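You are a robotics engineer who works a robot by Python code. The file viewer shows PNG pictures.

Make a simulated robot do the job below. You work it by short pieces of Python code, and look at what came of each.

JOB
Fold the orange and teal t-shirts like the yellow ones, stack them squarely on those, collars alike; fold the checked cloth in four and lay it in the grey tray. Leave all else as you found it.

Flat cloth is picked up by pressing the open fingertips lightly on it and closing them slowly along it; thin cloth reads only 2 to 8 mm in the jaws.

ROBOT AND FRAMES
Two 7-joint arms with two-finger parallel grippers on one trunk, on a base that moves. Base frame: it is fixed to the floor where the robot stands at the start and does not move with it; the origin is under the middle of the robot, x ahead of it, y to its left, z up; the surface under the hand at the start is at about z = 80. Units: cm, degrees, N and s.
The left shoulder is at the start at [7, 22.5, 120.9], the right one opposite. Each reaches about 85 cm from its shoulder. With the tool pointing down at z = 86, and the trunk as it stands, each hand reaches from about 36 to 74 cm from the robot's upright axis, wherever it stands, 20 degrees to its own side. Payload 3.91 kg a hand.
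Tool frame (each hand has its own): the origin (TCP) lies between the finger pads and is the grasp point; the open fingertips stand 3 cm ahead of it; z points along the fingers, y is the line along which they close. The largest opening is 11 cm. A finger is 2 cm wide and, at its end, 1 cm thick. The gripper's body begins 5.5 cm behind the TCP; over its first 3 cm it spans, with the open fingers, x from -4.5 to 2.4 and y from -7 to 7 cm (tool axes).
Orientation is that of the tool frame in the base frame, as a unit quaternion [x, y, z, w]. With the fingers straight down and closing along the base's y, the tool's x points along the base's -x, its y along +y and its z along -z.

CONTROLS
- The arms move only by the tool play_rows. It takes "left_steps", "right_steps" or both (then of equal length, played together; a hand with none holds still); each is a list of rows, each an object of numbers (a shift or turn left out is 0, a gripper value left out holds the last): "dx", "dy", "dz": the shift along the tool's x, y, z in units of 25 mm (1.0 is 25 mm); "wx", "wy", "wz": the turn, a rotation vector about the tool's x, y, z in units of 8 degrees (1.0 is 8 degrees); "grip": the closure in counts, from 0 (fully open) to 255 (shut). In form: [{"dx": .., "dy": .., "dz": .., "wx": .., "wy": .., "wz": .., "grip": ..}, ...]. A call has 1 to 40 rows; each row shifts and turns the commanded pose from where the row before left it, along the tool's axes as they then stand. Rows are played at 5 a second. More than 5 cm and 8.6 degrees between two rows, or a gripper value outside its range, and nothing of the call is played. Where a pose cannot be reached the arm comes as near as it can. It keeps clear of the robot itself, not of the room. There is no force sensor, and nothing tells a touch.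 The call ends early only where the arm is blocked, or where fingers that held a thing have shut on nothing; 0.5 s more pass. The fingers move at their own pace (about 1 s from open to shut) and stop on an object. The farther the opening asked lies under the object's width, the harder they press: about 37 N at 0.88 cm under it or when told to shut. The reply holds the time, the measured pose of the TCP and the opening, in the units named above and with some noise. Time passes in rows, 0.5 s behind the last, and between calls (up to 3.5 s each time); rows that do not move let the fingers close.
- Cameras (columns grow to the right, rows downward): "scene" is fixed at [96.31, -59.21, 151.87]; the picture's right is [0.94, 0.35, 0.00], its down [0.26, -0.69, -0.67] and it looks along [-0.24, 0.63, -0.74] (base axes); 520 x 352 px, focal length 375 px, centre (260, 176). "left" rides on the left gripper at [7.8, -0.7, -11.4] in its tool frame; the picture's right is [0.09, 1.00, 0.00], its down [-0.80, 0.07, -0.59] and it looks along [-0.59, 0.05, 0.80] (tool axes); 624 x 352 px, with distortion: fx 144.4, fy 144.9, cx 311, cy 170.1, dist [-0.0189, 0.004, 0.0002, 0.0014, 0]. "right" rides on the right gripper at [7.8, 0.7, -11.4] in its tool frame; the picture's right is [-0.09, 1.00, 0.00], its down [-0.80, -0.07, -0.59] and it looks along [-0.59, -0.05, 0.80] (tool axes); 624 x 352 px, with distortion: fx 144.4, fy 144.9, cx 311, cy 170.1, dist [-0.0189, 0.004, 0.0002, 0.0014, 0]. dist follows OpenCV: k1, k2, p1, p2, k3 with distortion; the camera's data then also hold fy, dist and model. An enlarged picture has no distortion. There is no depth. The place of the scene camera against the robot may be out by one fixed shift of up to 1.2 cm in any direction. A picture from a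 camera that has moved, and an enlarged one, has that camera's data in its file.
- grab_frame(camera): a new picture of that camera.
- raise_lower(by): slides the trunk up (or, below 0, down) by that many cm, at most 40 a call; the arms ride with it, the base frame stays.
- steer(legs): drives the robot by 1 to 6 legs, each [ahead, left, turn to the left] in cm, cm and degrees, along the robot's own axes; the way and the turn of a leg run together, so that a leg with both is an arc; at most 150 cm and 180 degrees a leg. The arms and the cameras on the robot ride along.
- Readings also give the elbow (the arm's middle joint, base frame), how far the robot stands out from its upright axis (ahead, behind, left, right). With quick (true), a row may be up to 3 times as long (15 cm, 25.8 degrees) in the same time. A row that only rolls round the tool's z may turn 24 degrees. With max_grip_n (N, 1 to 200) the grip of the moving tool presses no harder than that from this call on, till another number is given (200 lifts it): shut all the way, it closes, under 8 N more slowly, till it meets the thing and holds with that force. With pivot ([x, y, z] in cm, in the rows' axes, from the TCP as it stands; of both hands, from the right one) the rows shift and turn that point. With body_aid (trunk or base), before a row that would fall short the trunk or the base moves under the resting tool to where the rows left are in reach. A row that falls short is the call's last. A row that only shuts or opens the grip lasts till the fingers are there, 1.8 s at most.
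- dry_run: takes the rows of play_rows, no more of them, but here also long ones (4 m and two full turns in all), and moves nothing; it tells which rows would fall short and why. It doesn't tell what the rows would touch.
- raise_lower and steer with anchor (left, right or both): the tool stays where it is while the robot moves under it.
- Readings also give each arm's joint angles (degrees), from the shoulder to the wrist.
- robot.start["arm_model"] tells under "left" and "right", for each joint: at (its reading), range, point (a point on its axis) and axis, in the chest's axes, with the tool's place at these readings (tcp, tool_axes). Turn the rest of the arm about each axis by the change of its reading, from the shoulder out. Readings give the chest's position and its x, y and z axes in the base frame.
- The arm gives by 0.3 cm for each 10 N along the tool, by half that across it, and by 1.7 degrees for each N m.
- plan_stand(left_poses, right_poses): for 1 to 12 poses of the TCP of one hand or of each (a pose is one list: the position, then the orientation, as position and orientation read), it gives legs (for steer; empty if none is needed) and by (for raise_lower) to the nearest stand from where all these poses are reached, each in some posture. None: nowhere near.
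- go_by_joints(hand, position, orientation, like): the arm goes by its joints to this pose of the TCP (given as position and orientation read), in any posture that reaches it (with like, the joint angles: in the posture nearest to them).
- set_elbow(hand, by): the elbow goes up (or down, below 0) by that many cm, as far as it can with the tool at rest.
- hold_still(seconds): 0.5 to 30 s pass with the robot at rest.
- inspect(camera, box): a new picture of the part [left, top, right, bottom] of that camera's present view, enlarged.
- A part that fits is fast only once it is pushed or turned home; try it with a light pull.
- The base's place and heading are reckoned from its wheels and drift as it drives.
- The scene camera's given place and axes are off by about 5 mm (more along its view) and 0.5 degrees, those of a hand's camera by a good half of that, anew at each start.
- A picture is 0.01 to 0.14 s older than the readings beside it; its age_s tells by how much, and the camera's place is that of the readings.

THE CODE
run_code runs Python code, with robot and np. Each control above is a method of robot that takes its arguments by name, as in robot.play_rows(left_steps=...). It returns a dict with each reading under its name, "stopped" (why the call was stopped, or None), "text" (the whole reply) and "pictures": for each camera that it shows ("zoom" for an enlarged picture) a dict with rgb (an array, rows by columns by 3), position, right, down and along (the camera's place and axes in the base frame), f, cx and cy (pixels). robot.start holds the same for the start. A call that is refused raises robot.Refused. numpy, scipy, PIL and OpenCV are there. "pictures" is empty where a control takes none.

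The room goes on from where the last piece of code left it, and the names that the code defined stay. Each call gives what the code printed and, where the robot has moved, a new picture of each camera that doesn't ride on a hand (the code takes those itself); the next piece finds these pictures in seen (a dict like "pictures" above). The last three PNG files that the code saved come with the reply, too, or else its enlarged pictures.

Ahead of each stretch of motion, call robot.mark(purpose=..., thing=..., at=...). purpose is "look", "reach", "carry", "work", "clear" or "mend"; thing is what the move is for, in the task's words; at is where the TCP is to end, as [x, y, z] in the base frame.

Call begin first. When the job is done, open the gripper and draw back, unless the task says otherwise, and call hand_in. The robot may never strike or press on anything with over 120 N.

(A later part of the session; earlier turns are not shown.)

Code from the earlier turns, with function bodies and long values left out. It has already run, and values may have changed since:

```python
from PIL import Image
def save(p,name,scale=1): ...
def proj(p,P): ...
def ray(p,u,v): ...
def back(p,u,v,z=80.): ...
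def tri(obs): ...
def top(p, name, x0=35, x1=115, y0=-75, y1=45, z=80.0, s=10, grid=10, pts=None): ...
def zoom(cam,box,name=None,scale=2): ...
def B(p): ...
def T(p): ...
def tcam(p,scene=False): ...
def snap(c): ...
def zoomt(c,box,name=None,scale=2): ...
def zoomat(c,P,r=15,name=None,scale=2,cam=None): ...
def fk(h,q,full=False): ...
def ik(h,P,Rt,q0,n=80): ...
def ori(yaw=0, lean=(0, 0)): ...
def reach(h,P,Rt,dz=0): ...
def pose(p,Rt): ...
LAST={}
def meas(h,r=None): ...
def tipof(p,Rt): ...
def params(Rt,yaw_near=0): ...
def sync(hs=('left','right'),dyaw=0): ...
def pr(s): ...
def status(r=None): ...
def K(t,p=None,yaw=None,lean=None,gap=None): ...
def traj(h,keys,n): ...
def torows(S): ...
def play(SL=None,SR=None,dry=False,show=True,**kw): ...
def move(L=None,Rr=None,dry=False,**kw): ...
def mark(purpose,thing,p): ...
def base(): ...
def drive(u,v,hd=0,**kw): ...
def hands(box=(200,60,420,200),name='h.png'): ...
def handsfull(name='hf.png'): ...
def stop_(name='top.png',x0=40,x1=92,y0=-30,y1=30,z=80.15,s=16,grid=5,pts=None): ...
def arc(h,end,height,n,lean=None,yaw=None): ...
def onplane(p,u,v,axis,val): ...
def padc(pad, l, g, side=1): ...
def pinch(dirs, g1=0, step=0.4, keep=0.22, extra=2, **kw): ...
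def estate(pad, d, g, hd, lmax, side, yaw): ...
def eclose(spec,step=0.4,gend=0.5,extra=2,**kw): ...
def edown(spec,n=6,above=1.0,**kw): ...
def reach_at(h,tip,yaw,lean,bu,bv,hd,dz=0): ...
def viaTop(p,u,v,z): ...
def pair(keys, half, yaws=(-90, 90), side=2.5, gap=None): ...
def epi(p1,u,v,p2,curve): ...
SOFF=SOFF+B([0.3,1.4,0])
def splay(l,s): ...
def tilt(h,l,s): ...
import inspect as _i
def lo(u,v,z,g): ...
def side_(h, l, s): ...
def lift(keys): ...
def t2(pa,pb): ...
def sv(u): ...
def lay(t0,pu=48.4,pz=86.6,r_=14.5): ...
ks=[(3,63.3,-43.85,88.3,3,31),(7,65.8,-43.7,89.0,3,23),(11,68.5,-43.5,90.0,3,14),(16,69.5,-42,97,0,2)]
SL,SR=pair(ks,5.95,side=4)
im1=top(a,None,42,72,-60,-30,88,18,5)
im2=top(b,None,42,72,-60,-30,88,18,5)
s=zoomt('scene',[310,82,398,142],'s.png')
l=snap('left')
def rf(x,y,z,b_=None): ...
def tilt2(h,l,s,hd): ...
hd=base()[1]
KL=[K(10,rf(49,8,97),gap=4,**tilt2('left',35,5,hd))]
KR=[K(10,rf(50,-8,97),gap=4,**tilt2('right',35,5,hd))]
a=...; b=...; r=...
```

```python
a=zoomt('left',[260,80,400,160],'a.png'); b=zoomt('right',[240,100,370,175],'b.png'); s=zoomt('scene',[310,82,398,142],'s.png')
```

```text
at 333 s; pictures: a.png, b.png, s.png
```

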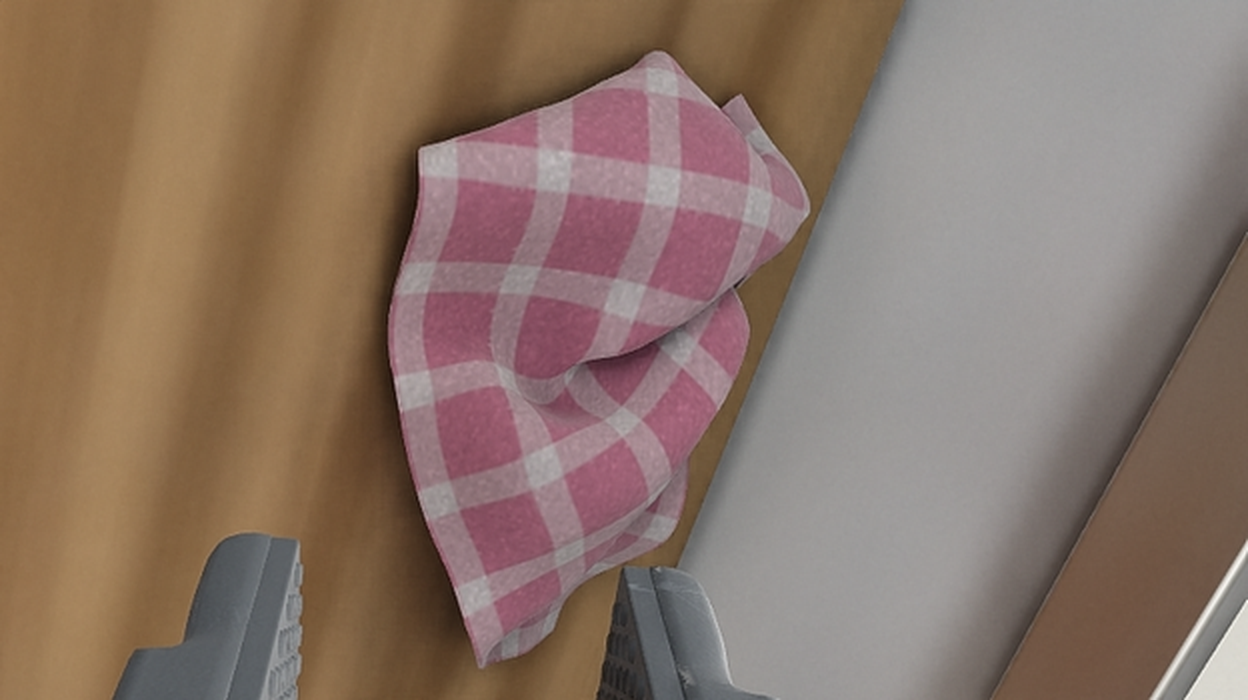

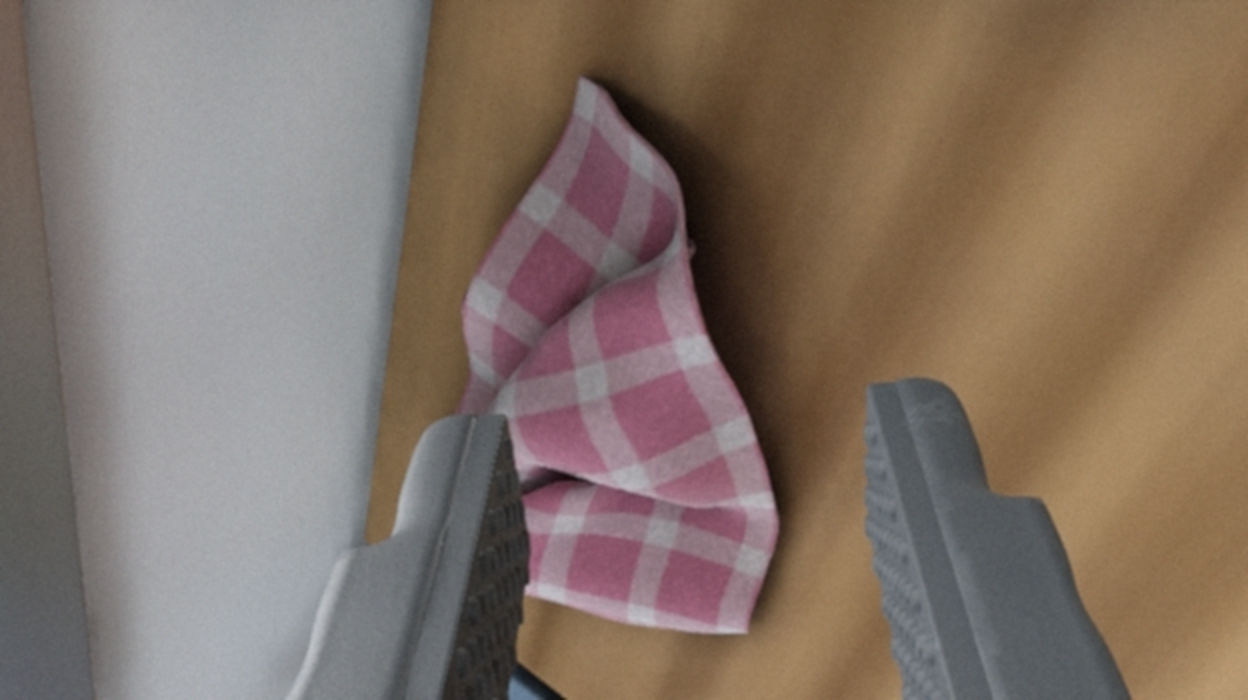

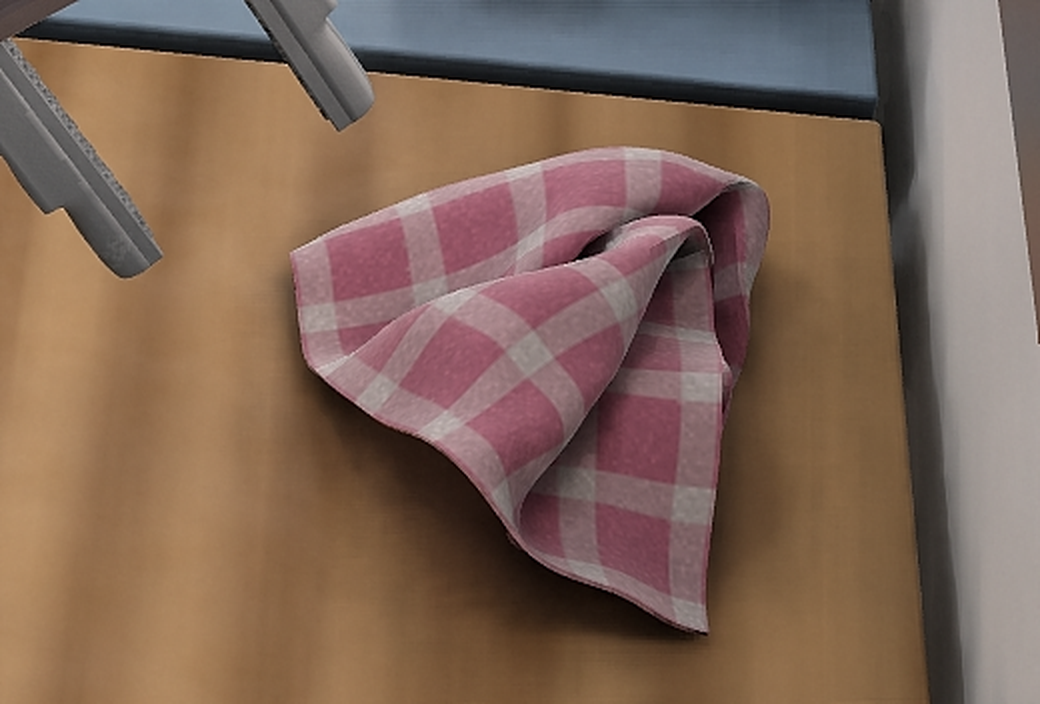

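```python
def t3(pa=None,pb=None,ps=None):
    o=[(c,q[0]/2,q[1]/2) for c,q in((a,pa),(b,pb),(s,ps)) if q is not None]
    P,e=tri(o); return np.round(P,2),e
P7=t3((420,147),(748,633)); print('A',P7,t3((420,147),(748,633),(291,254)))
X={6:((415,278),(755,560),(320,318)),4:((435,500),(735,435),(378,393)),3:((475,597),(692,350),(442,427))}
for k,v in X.items(): print(k,t3(v[0],v[1]),t3(*v))
print('in1',t3((540,467),(628,478)),t3((570,552),(592,383)),t3((515,280),(660,533)))
print('B',t3(None,(582,77),(707,632)),'1',t3(None,(640,155),(585,572)),'B1',t3(None,(540,205),(692,505)),'B2',t3(None,(485,298),(700,388)))
print('C',back(a,742/2,96/2,80.2),'peek',back(b,694/2,248/2,80.1),t3(None,(694,248),(510,543)))
print('wall',back(a,900/2,10/2,80),back(a,690/2,540/2,80),back(b,430/2,10/2,80),back(b,368/2,530/2,80))
print('top',t3((805,212),None,(740,182)))
for c in (a,b):
    print(c['position'])
```

```text
A (array([86.92, 23.1 , 80.72]), [0.02, 0.02]) (array([88.07, 23.4 , 79.51]), [0.35, 1.21, 1.23])
6 (array([87.8 , 20.26, 80.88]), [0.03, 0.03]) (array([88.94, 20.46, 79.69]), [0.35, 1.19, 1.19])
4 (array([89.34, 15.25, 82.69]), [0.03, 0.03]) (array([90.44, 15.25, 81.55]), [0.38, 1.14, 1.08])
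3 (array([90.93, 13.02, 83.75]), [0.01, 0.01]) (array([92.03, 12.95, 82.6 ]), [0.37, 1.12, 1.01])
in1 (array([90.9 , 17.09, 84.47]), [0.07, 0.07]) (array([92.73, 15.01, 84.75]), [0.03, 0.03]) (array([90.49, 21.03, 81.58]), [0.08, 0.08])
B (array([100.92,  14.08,  75.36]), [0.11, 0.11]) 1 (array([97.47, 14.07, 76.89]), [0.07, 0.07]) B1 (array([100.44,  17.92,  76.47]), [0.18, 0.18]) B2 (array([100.38,  20.76,  78.25]), [0.27, 0.27])
C [97.33846053 27.3935596  80.2       ] peek [93.47184044 13.26265792 80.1       ] (array([95.78, 17.  , 75.05]), [0.06, 0.06])
wall [102.58444776  31.376047    80.        ] [103.55400291  14.48956494  80.        ] [103.33480542  12.23270913  80.        ] [102.1835571   32.92861704  80.        ]
top (array([100.72,  25.38,  81.28]), [0.05, 0.05])
[ 67.44385418  22.80439286 108.25      ]
[ 80.8924516   -7.30114197 108.28      ]
at 333 s; pictures: none, as the robot has not moved
```

```python
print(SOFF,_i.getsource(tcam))
pts=[(t3((420,147),(748,633))[0],(291,254))]+[(t3(v[0],v[1])[0],v[2]) for v in X.values()]+[(t3((540,467),(628,478))[0],(455,303)),(t3((570,552),(592,383))[0],(530,352))]
for P,q in pts: print(np.round(P-back(s,q[0]/2,q[1]/2,P[2]),2))
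d_=np.mean([P-back(s,q[0]/2,q[1]/2,P[2]) for P,q in pts],0); print(d_)
s['position']=np.array(s['position'])+d_
print('B',t3(None,(582,77),(707,632)),'1',t3(None,(640,155),(585,572)),'B1',t3(None,(540,205),(692,505)),'B2',t3(None,(485,298),(700,388)),'B11',t3(None,(617,260),(578,485)))
print('peek',t3(None,(694,248),(510,543)))
print('top',t3((805,212),None,(740,182)))
print('B2 from left',t3((655,525),(485,298)))
```

```text
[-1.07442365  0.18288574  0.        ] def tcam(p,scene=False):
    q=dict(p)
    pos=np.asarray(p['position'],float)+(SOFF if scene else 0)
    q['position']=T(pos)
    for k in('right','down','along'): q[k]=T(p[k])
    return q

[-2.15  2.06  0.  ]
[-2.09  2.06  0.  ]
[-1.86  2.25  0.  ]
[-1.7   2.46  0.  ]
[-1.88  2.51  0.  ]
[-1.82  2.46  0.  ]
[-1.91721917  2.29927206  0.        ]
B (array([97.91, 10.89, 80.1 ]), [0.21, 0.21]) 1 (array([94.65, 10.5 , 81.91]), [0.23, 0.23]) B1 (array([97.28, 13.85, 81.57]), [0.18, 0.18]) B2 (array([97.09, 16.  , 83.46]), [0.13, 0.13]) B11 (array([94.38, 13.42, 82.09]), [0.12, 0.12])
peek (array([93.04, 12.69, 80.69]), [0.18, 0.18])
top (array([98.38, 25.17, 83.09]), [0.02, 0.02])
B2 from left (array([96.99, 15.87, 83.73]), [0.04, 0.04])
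at 333 s; pictures: none, as the robot has not moved
```

```python
SOFF=SOFF+B(d_)-B(np.zeros(3))
def sidev(yaw,l): # lean away from the camera side
    a_=np.radians(yaw); return (l*np.cos(a_),l*np.sin(a_))
yw=186
spec={'right':dict(pad=(96.5,12.6,80.3),d=(-np.sin(np.radians(yw-180)),np.cos(np.radians(yw-180))),g=3.8,hd=0.15,lmax=4,side=sidev(yw,26),yaw=yw,gend=0.3)}
e=estate(**{k:v for k,v in spec['right'].items() if k!='gend'}); print(e)
def extremes(h,S):
    o=[]
    for st in S:
        p_,Rt=pr(st)
        P=[[x,y,z] for x in(-4.5,2.4) for y in(-7,7) for z in(-5.5,-8.5)]+[[7.8+x,y,-11.4+z] for x in(-2,2.5) for y in(-2.7,2.7) for z in(-3,2)]
        Q=p_+np.array(P)@Rt.T; o.append([Q[:,0].max(),Q[:,2].min()])
    o=np.array(o); return o[:,0].max().round(1),o[:,1].min().round(1)
KR=[K(7,(93,9.5,90.5)),K(10,None,yaw=yw,lean=e[4:6],gap=3.8),K(12,e[:3]+[-0.3,0,4.3])]
KL=[K(12,(73,22,96))]
print(extremes('right',traj('right',KR,12)))
r=move(KL,KR,dry=True)
```

```text
[ 96.69844929  10.71188113  80.225      186.         -25.62109838  -4.9676104    3.8       ]
(np.float64(100.6), np.float64(89.9))
left rows 12 max step 0.81 max turn 0.0
right rows 12 max step 2.27 max turn 7.16
every row is in reach
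at 333 s; pictures: scene
```

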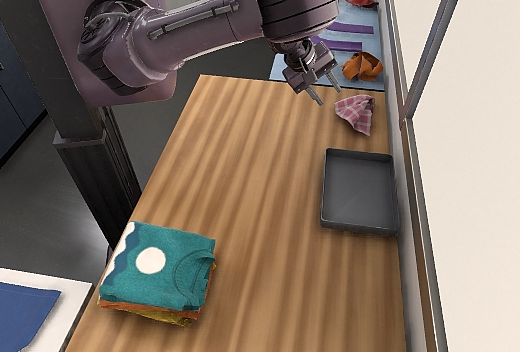

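```python
def line2(c1,p1,p2,c2,q1,q2,v=11):
    A=[];bb=[]
    for c,x,y in((c1,p1,p2),(c2,q1,q2)):
        n=np.cross(ray(c,*x),ray(c,*y)); A.append([n[0],n[2]]); bb.append(n@c['position']-n[1]*v)
    return np.linalg.solve(A,bb)
print('sill low',line2(a,(995/2,700/2),(1247/2,232/2),b,(22/2,0),(92/2,700/2)))
a_=zoomt('left',[330,0,560,200],'a.png'); b_=zoomt('right',[90,0,320,200],'b.png'); s_=zoomt('scene',[350,40,520,240],'s.png')
```

```text
sill low [100.70768102  94.11838083]
at 333 s; pictures: a.png, b.png, s.png
```

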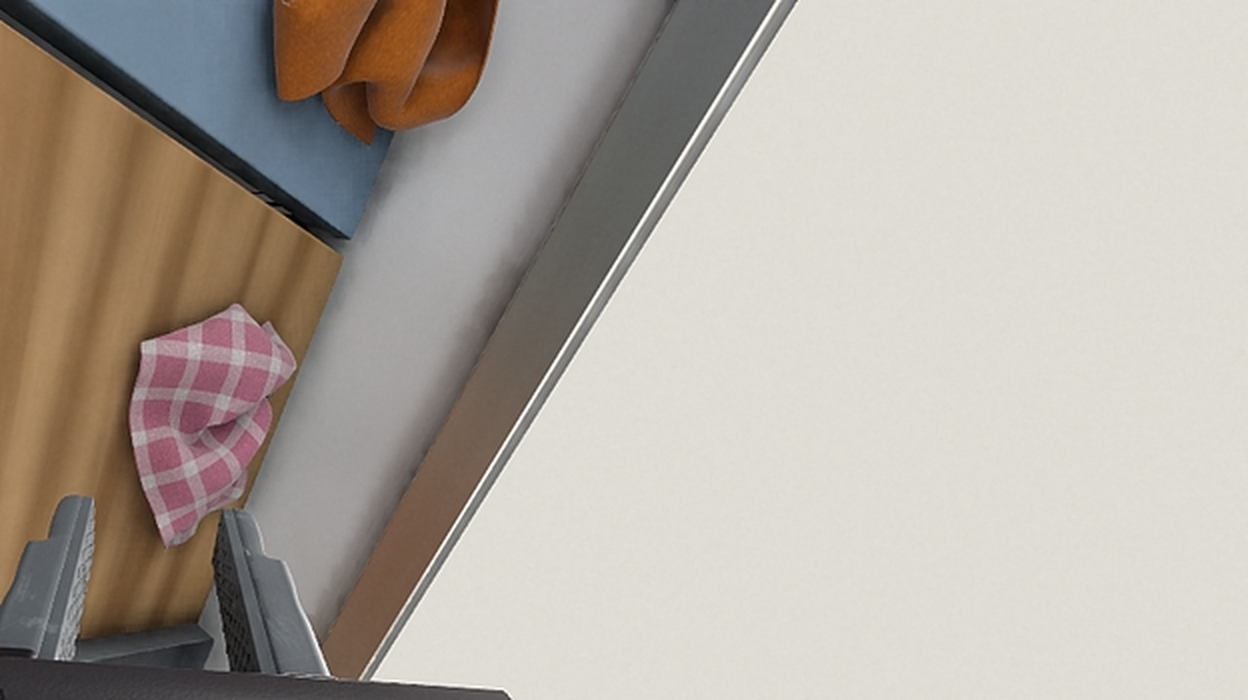

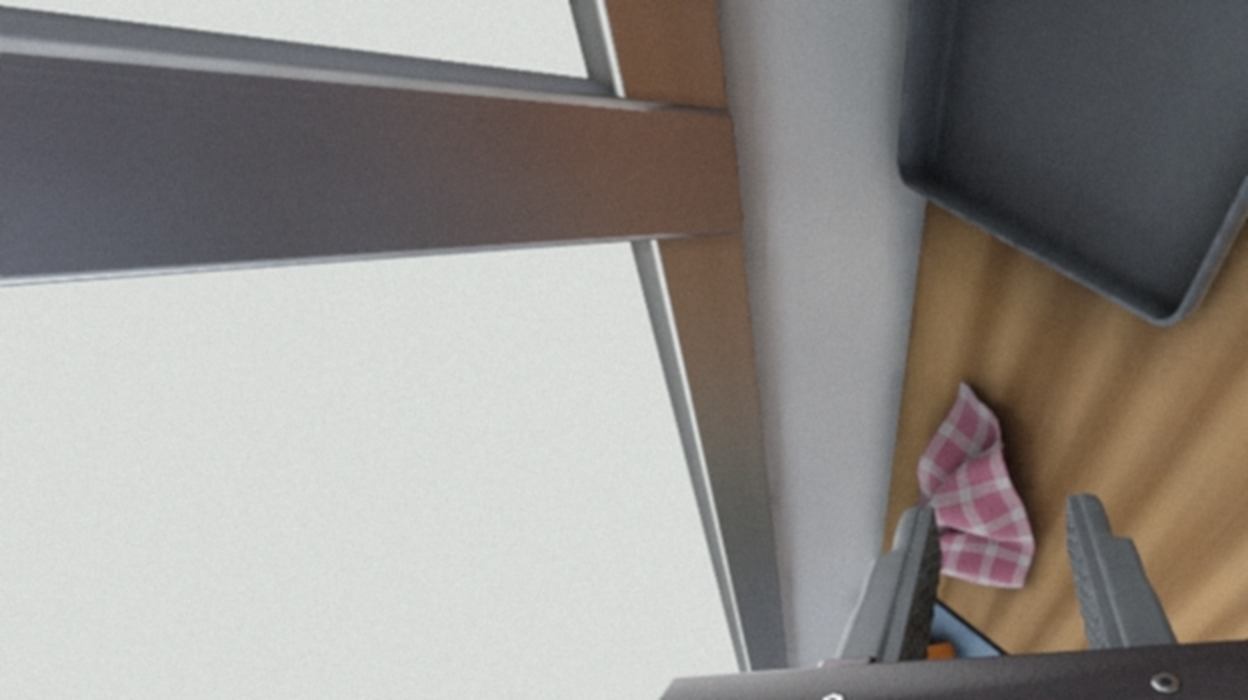

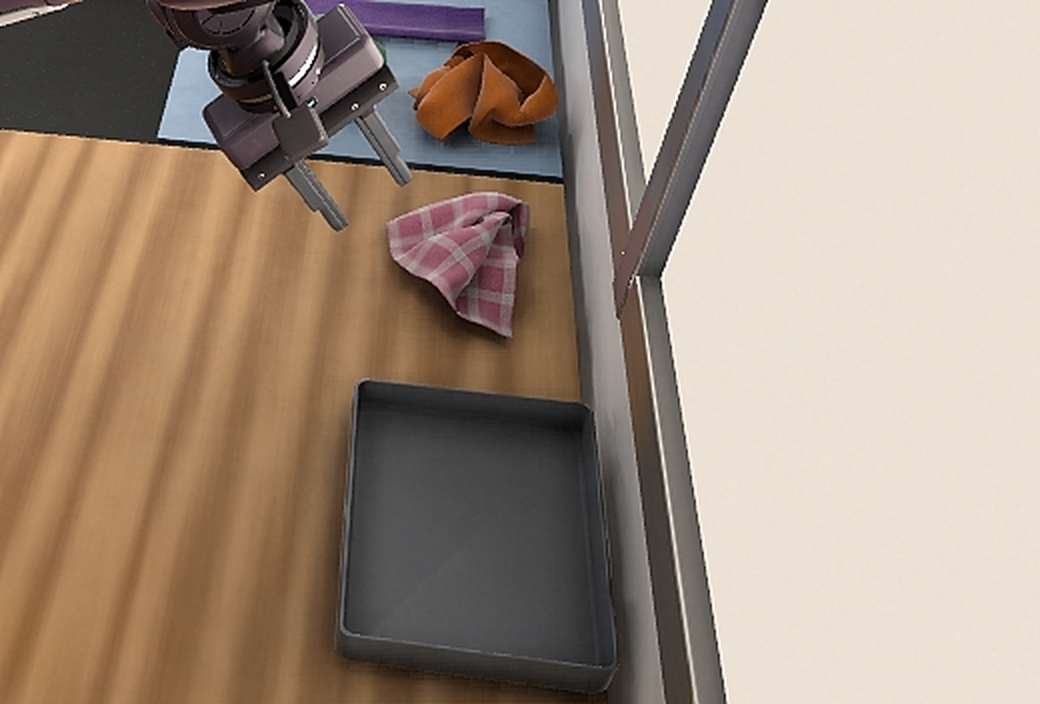

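```python
print(tri([(b_,733/2,115/2),(s_,617/2,317/2)]),tri([(b_,624/2,97/2),(s_,637/2,277/2)]),tri([(b_,588/2,78/2),(s_,661/2,278/2)]))
print(line2(a_,(678/2,0),(325/2,632/2),b_,(720/2,0),(786/2,660/2)))
print(line2(a_,(780/2,0),(365/2,675/2),b_,(606/2,0),(750/2,668/2)))
print(line2(b_,(720/2,0),(786/2,660/2),s_,(585/2,0),(665/2,700/2)))
print('tray',tri([(b_,1168/2,322/2),(s_,360/2,381/2)]),tri([(b_,903/2,178/2),(s_,590/2,405/2)]))
```

```text
(array([101.77590888,  -1.14888765,  93.25936469]), [0.31, 0.31]) (array([102.03692202,  -1.26882917,  96.83166493]), [0.28, 0.28]) (array([103.54087789,  -1.22570532,  96.97965914]), [0.33, 0.33])
[102.30999957  92.98148945]
[99.71774023 98.00124071]
[101.98325305  93.2081713 ]
tray (array([86.03320643,  0.01911673, 83.49321234]), [0.51, 0.51]) (array([102.87113788,   1.15007126,  82.78023174]), [0.31, 0.31])
at 333 s; pictures: none, as the robot has not moved
```

```python
spec['right'].update(side=sidev(yw,30),pad=(96.8,12.6,80.35))
e=estate(**{k:v for k,v in spec['right'].items() if k!='gend'}); print(e)
KR=[K(7,(92.5,9.3,90.5)),K(10,None,yaw=yw,lean=e[4:6],gap=3.8),K(12,e[:3]+[-0.5,0,4.3])]
KL=[K(12,(73,22,96))]
print(extremes('right',traj('right',KR,12)))
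r=move(KL,KR,dry=True)
if 'every row' in r['text']:
    mark('reach','checked cloth',e[:3])
    r=move(KL,KR)
    b=zoomt('right',[220,70,400,190],'b.png'); s=zoomt('scene',[310,70,410,150],'s.png')
```

```text
[ 96.99844929  10.71188113  80.275      186.         -29.59918596  -5.38572425   3.8       ]
(np.float64(99.6), np.float64(89.4))
left rows 12 max step 0.81 max turn 0.0
right rows 12 max step 2.17 max turn 7.18
every row is in reach
t 336.1 stopped None base [36.84, -1.34, 33.4] chest z 120.61
  left tip [73.14 21.77 96.06] ang [-72.6 -33.2 -10.5] gap 3.82 | cmd [ 73.    22.    96.   -72.45 -33.22 -10.42   4.  ] q [124.2, 41.7, -123.8, 136.6, -62.4, -24.5, 84.4]
  right tip [96.63 10.53 84.61] ang [185.8 -29.5  -5.5] gap 3.82 | cmd [ 96.5   10.71  84.57 186.   -29.6   -5.39   3.8 ] q [101.5, 5.6, -127.4, 78.4, -54.3, -12.0, 1.1]
at 336 s; pictures: scene, b.png, s.png
```

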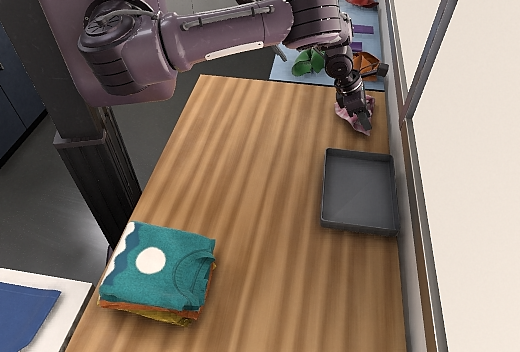

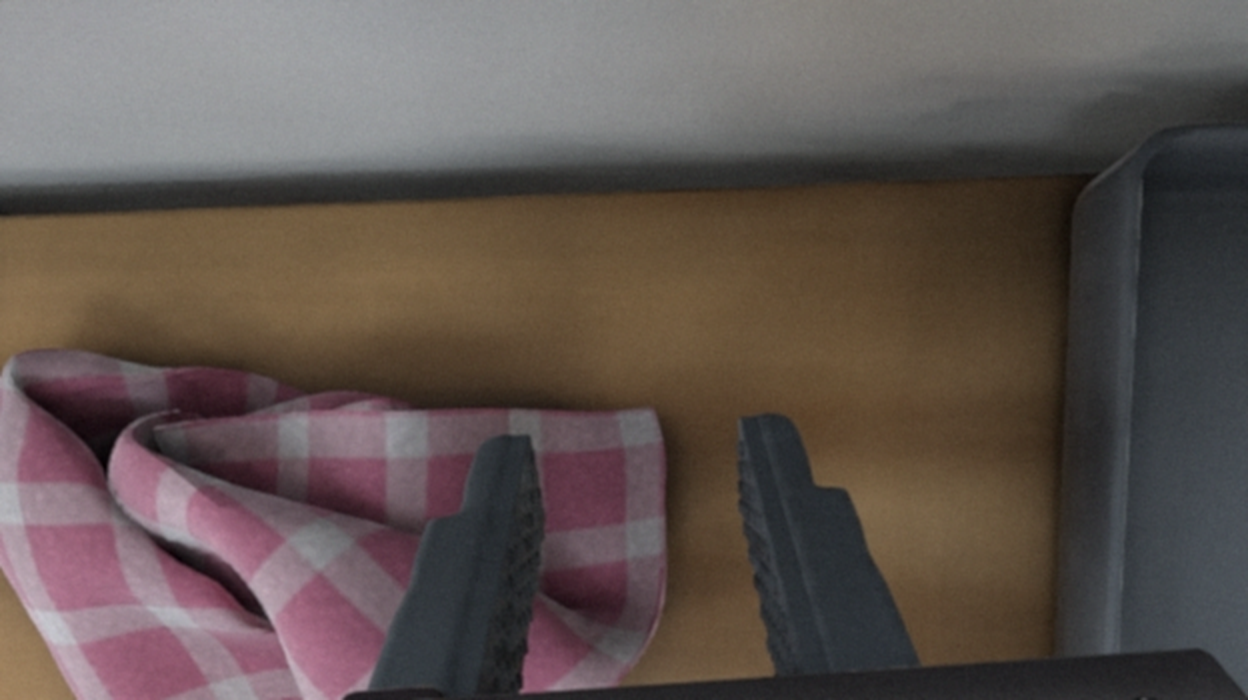

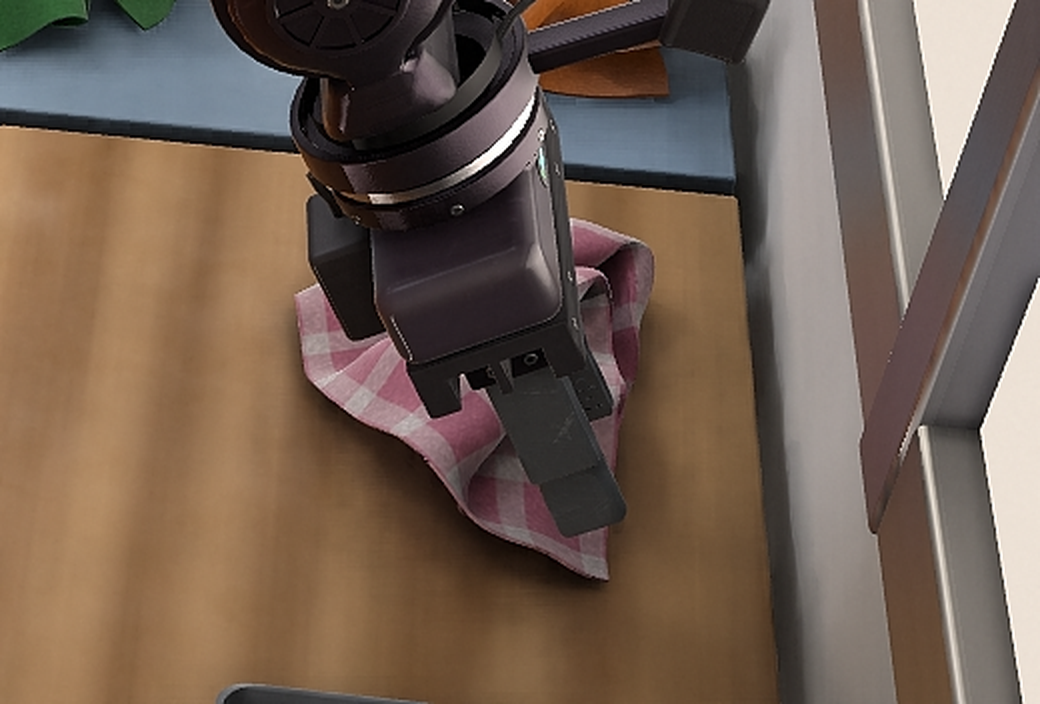

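```python
print('B',t3(None,(656,409),(608,579)),back(b,656/2,409/2,80.3))
print('hem1',back(b,666/2,535/2,81.8),'hem .5',back(b,664/2,470/2,81.1),'B1',back(b,527/2,422/2,81.5))
print('wall',back(b,300/2,207/2,80),back(b,1000/2,177/2,80))
p_,Rt=meas('right'); g=LAST['r']['right_finger_gap']
print(np.round(2*proj(b,np.array([p_+3*Rt[:,2]+sg*g/2*Rt[:,1]+sx*Rt[:,0] for sg in(-1,1) for sx in(1,-1)]))))
```

```text
B (array([97.97, 10.47, 80.26]), [0.24, 0.24]) [98.20627663 10.4391163  80.3       ]
hem1 [95.23331438 10.00712208 81.8       ] hem .5 [96.72517598 10.14629827 81.1       ] B1 [97.7172277  13.36959559 81.5       ]
wall [102.92684423  19.54283147  80.        ] [103.75008179   2.67073344  80.        ]
[[531. 432.]
 [547. 522.]
 [733. 416.]
 [735. 507.]]
at 336 s; pictures: none, as the robot has not moved
```

```python
spec['right'].update(pad=(96.9,12.6,80.28))
mark('reach','checked cloth',(97,11.5,80.3))
r=edown(spec,n=5,above=0.9)
b1=zoomt('right',[250,90,370,170],'a.png')
r=eclose(spec)
b=zoomt('right',[250,90,370,170],'b.png'); s=zoomt('scene',[330,85,400,145],'s.png')
```

```text
t 337.3 stopped None base [36.84, -1.34, 33.4] chest z 120.62
  left tip [73.05 21.7  96.15] ang [-72.6 -33.2 -10.5] gap 3.82 | cmd [ 73.    22.    96.   -72.45 -33.22 -10.42   4.  ] q [124.2, 41.7, -123.8, 136.6, -62.3, -24.5, 84.3]
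  right tip [97.22 10.62 80.75] ang [185.6 -29.8  -5.7] gap 3.82 | cmd [ 97.1   10.71  80.2  186.   -29.6   -5.39   3.8 ] q [94.6, 5.4, -126.2, 72.7, -52.1, -15.7, -3.1]
t 340.0 stopped None base [36.84, -1.34, 33.4] chest z 120.6
  left tip [73.07 21.74 96.12] ang [-72.6 -33.2 -10.5] gap 3.82 | cmd [ 73.    22.    96.   -72.45 -33.22 -10.42   4.  ] q [124.2, 41.8, -123.8, 136.5, -62.3, -24.5, 84.2]
  right tip [97.18 12.24 80.8 ] ang [185.7 -29.6  -7.3] gap 0.2 | cmd [ 96.92  12.45  80.27 186.   -29.42  -7.11   0.  ] q [93.8, 4.0, -125.5, 70.6, -51.2, -15.4, -3.8]
at 340 s; pictures: scene, a.png, b.png, s.png
```

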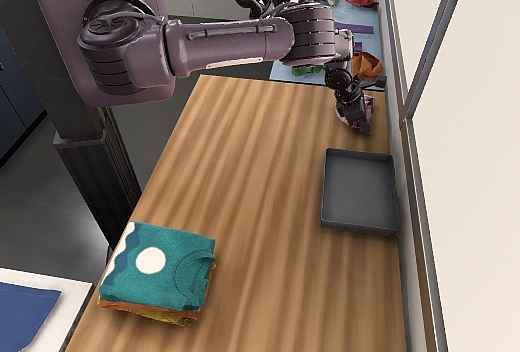

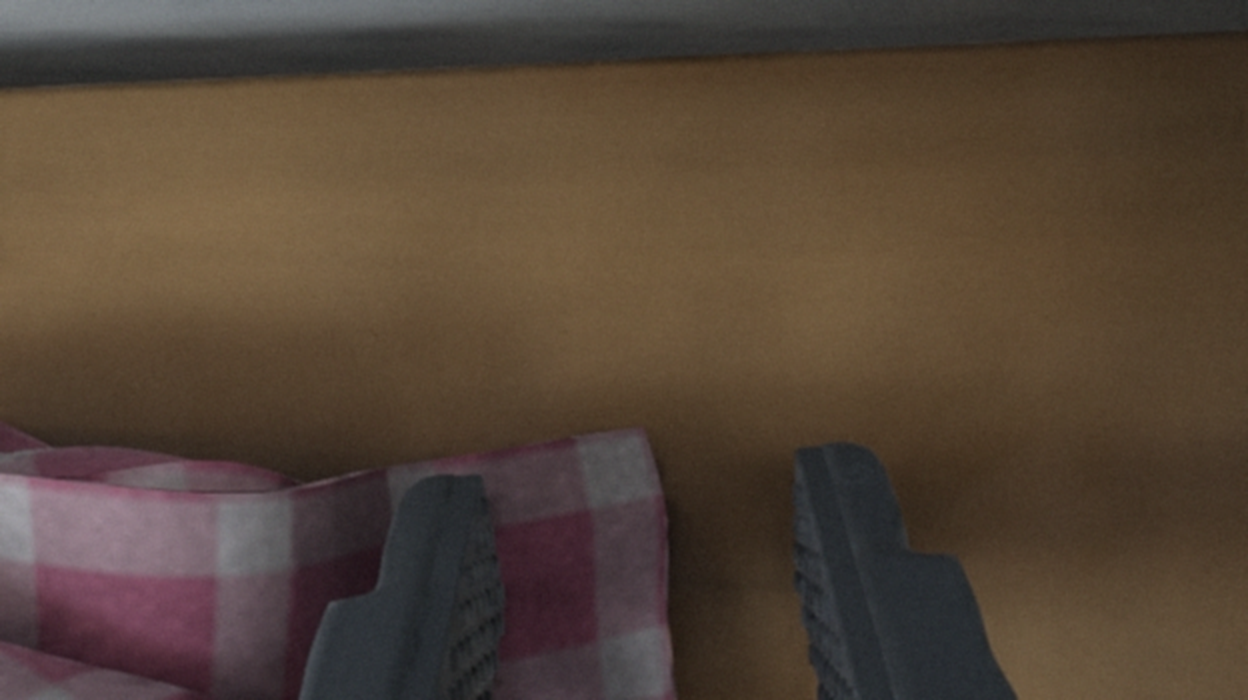

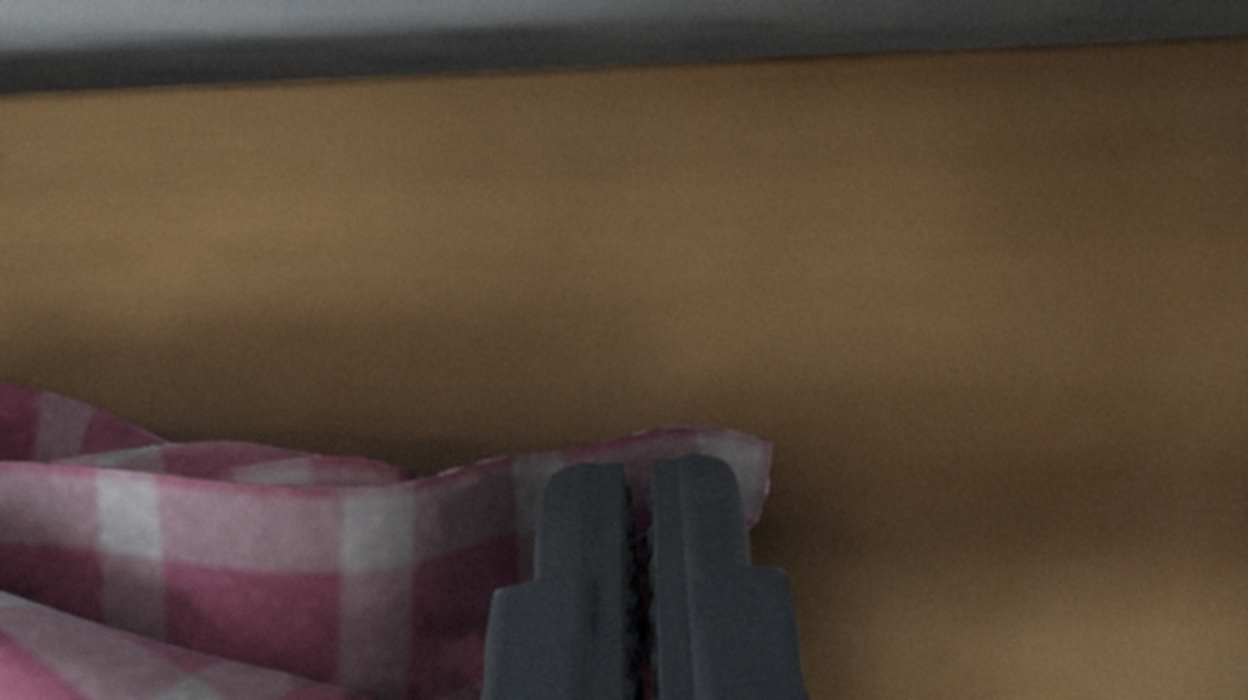

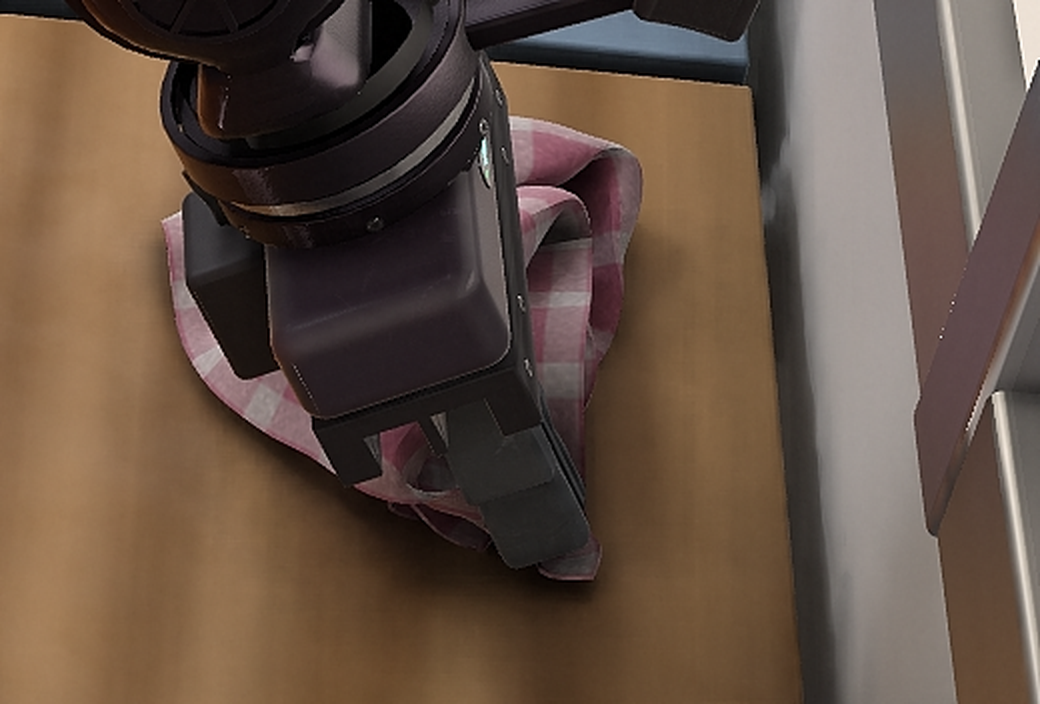

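```python
mark('carry','checked cloth',(90,10,98))
KR=[K(3,(96.3,12.4,83)),K(10,(89.5,10,98),yaw=150,lean=(-26,-10))]
KL=[K(10,(68,24,96))]
r=move(KL,KR,dry=True)
if 'every row' in r['text']:
    r=move(KL,KR)
    a=zoomt('left',[220,40,460,200],'a.png'); b=zoomt('right',[220,70,400,190],'b.png'); s=zoomt('scene',[270,40,420,160],'s.png')
```

```text
left rows 10 max step 0.8 max turn 0.0
right rows 10 max step 3.24 max turn 3.72
every row is in reach
t 342.6 stopped None base [36.84, -1.34, 33.4] chest z 120.58
  left tip [68.22 23.85 96.04] ang [-72.6 -33.  -10.3] gap 3.82 | cmd [ 68.    24.    96.   -72.45 -33.22 -10.42   4.  ] q [90.3, 61.0, -87.1, 144.4, -84.0, -31.5, 76.5]
  right tip [89.67  9.83 98.1 ] ang [149.9 -26.  -10.1] gap 0.2 | cmd [ 89.5  10.   98.  150.  -26.  -10.    0. ] q [111.3, 18.1, -107.6, 98.8, -71.8, -9.5, 42.6]
at 345 s; pictures: scene, a.png, b.png, s.png
```

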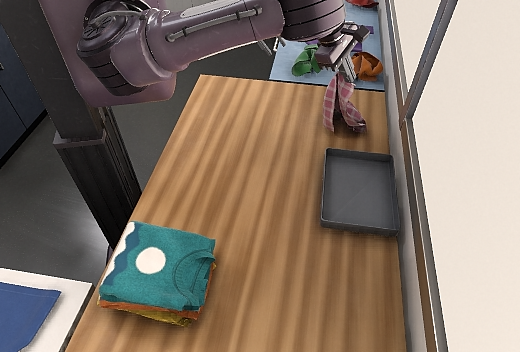

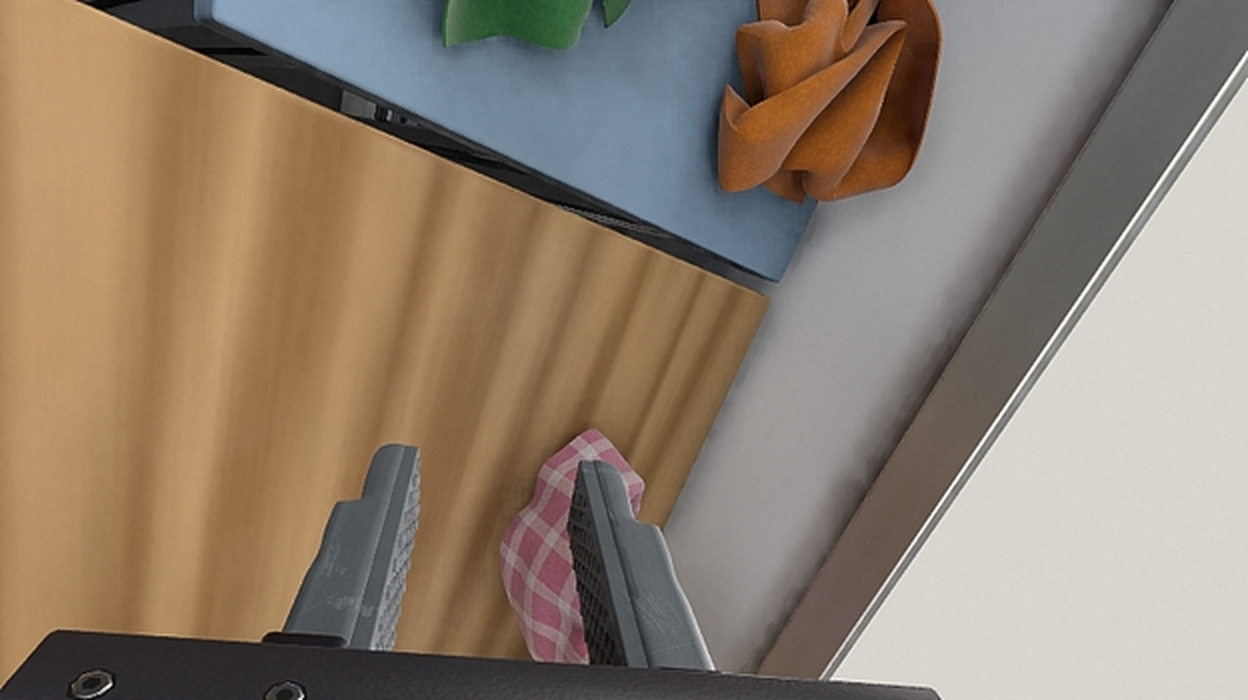

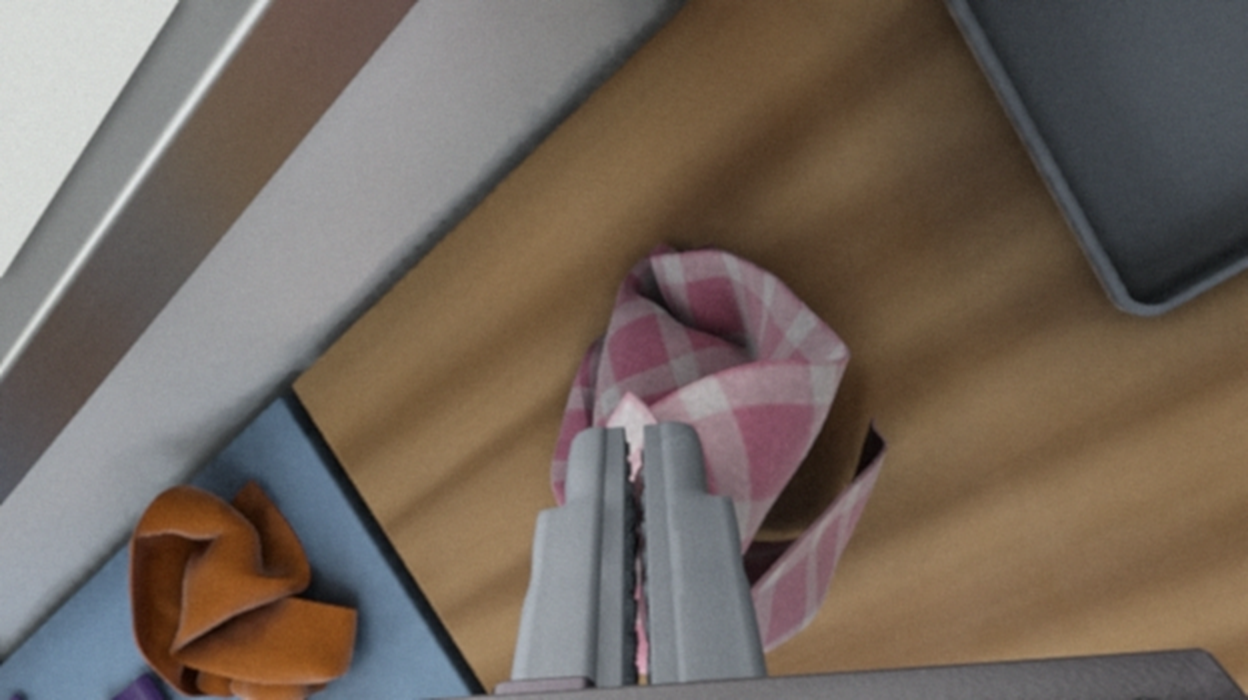

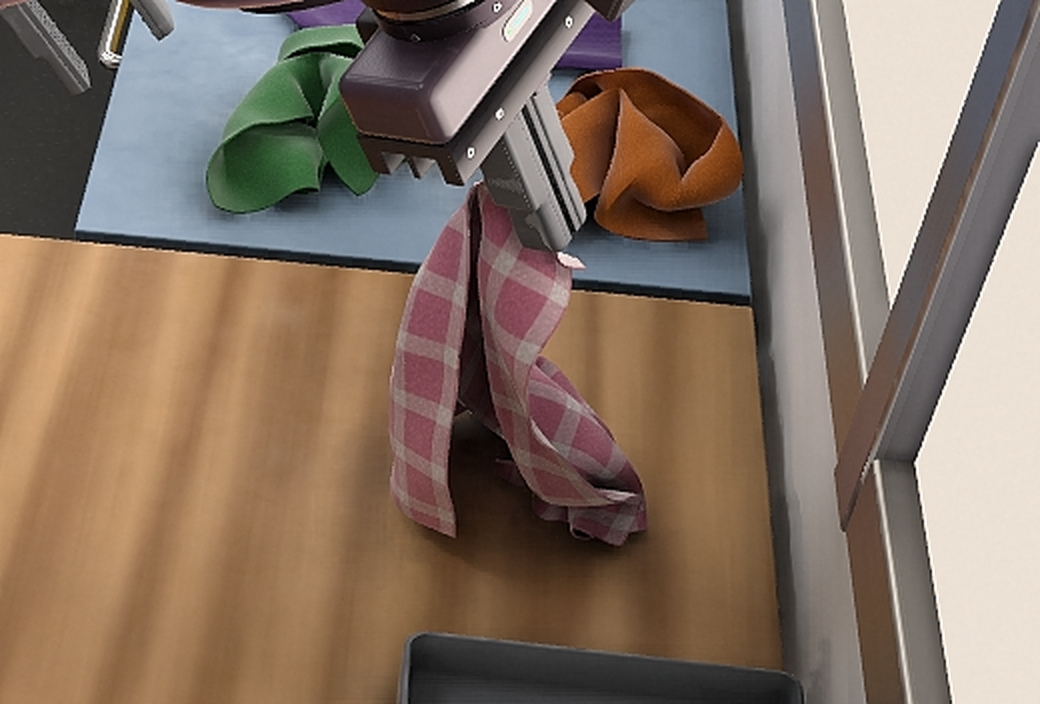

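```python
hd=base()[1]
KR=[K(6,(86.5,9,109)),K(14,rf(51,-5,123),**tilt2('right',45,10,hd))]
print(KR)
r=move(None,KR,dry=True)
if 'every row' in r['text']:
    mark('carry','checked cloth',(63,-5,123))
    r=move(None,KR)
    s=zoomt('scene',[230,0,420,160],'s.png')
```

```text
[{'t': 6, 'p': (86.5, 9, 109), 'yaw': None, 'lean': None, 'gap': None}, {'t': 14, 'p': (np.float64(84.98671765183153), np.float64(6.170453796580164), 123), 'yaw': 122.2, 'lean': (np.float64(-38.07869247574038), np.float64(-23.97943242318285)), 'gap': None}]
right rows 14 max step 2.49 max turn 2.5
every row is in reach
t 347.9 stopped None base [36.84, -1.34, 33.4] chest z 120.65
  left tip [68.17 23.83 96.03] ang [-72.6 -33.1 -10.3] gap 3.82 | cmd [ 68.    24.    96.   -72.45 -33.22 -10.42   4.  ] q [90.1, 61.1, -87.3, 144.3, -83.7, -31.7, 76.2]
  right tip [ 85.08   5.89 123.1 ] ang [122.3 -38.  -24.1] gap 0.2 | cmd [ 84.99   6.17 123.   122.2  -38.08 -23.98   0.  ] q [147.9, 31.6, -103.4, 116.2, -72.1, 7.9, 78.0]
at 349 s; pictures: scene, s.png
```

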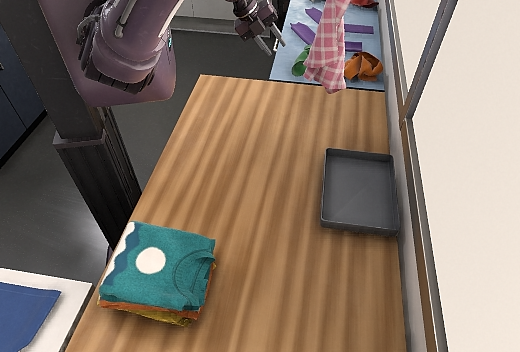

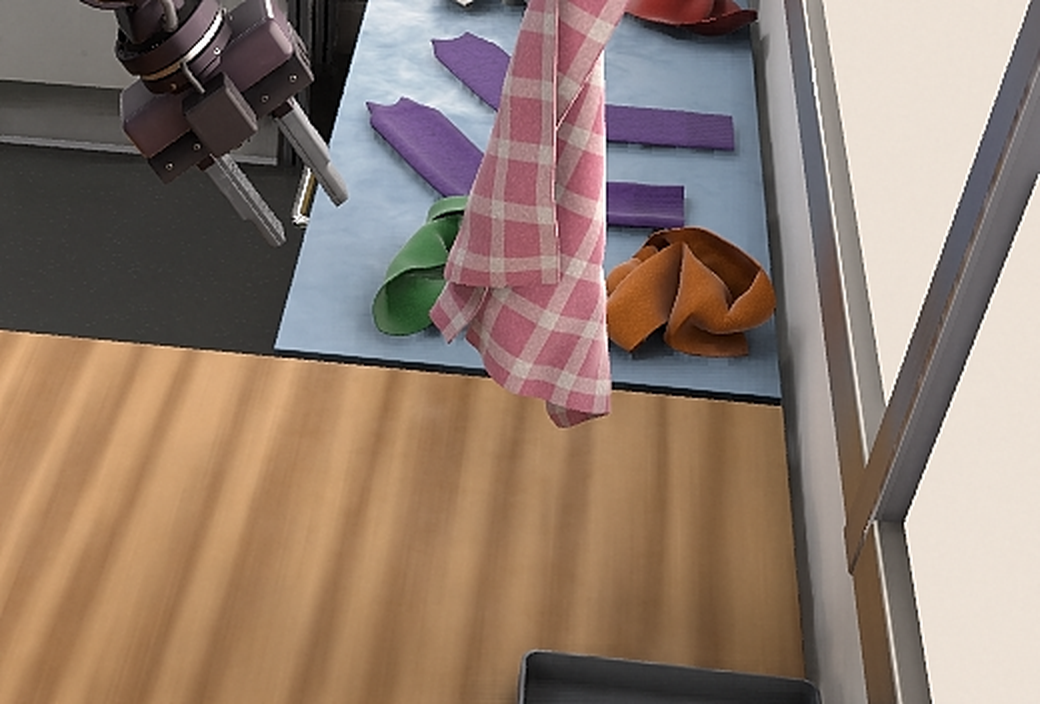

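```python
p=snap('scene')
for P in([63,-5,123],[63,-12,123],[63,-18,123],[63,-12,116],[63,-18,116]): print(P,proj(p,np.array([P],float)))
a,b=handsfull('hf.png')
b=zoomt('right',[200,70,420,210],'b.png'); a=zoomt('left',[200,110,460,280],'a.png')
```

```text
[63, -5, 123] [[230.87701987  -3.95269877]]
[63, -12, 123] [[222.02342291  12.8380532 ]]
[63, -18, 123] [[213.35320429  29.2810301 ]]
[63, -12, 116] [[224.85275836  50.31316342]]
[63, -18, 116] [[217.03899945  67.72689618]]
at 350 s; pictures: hf.png, b.png, a.png
```

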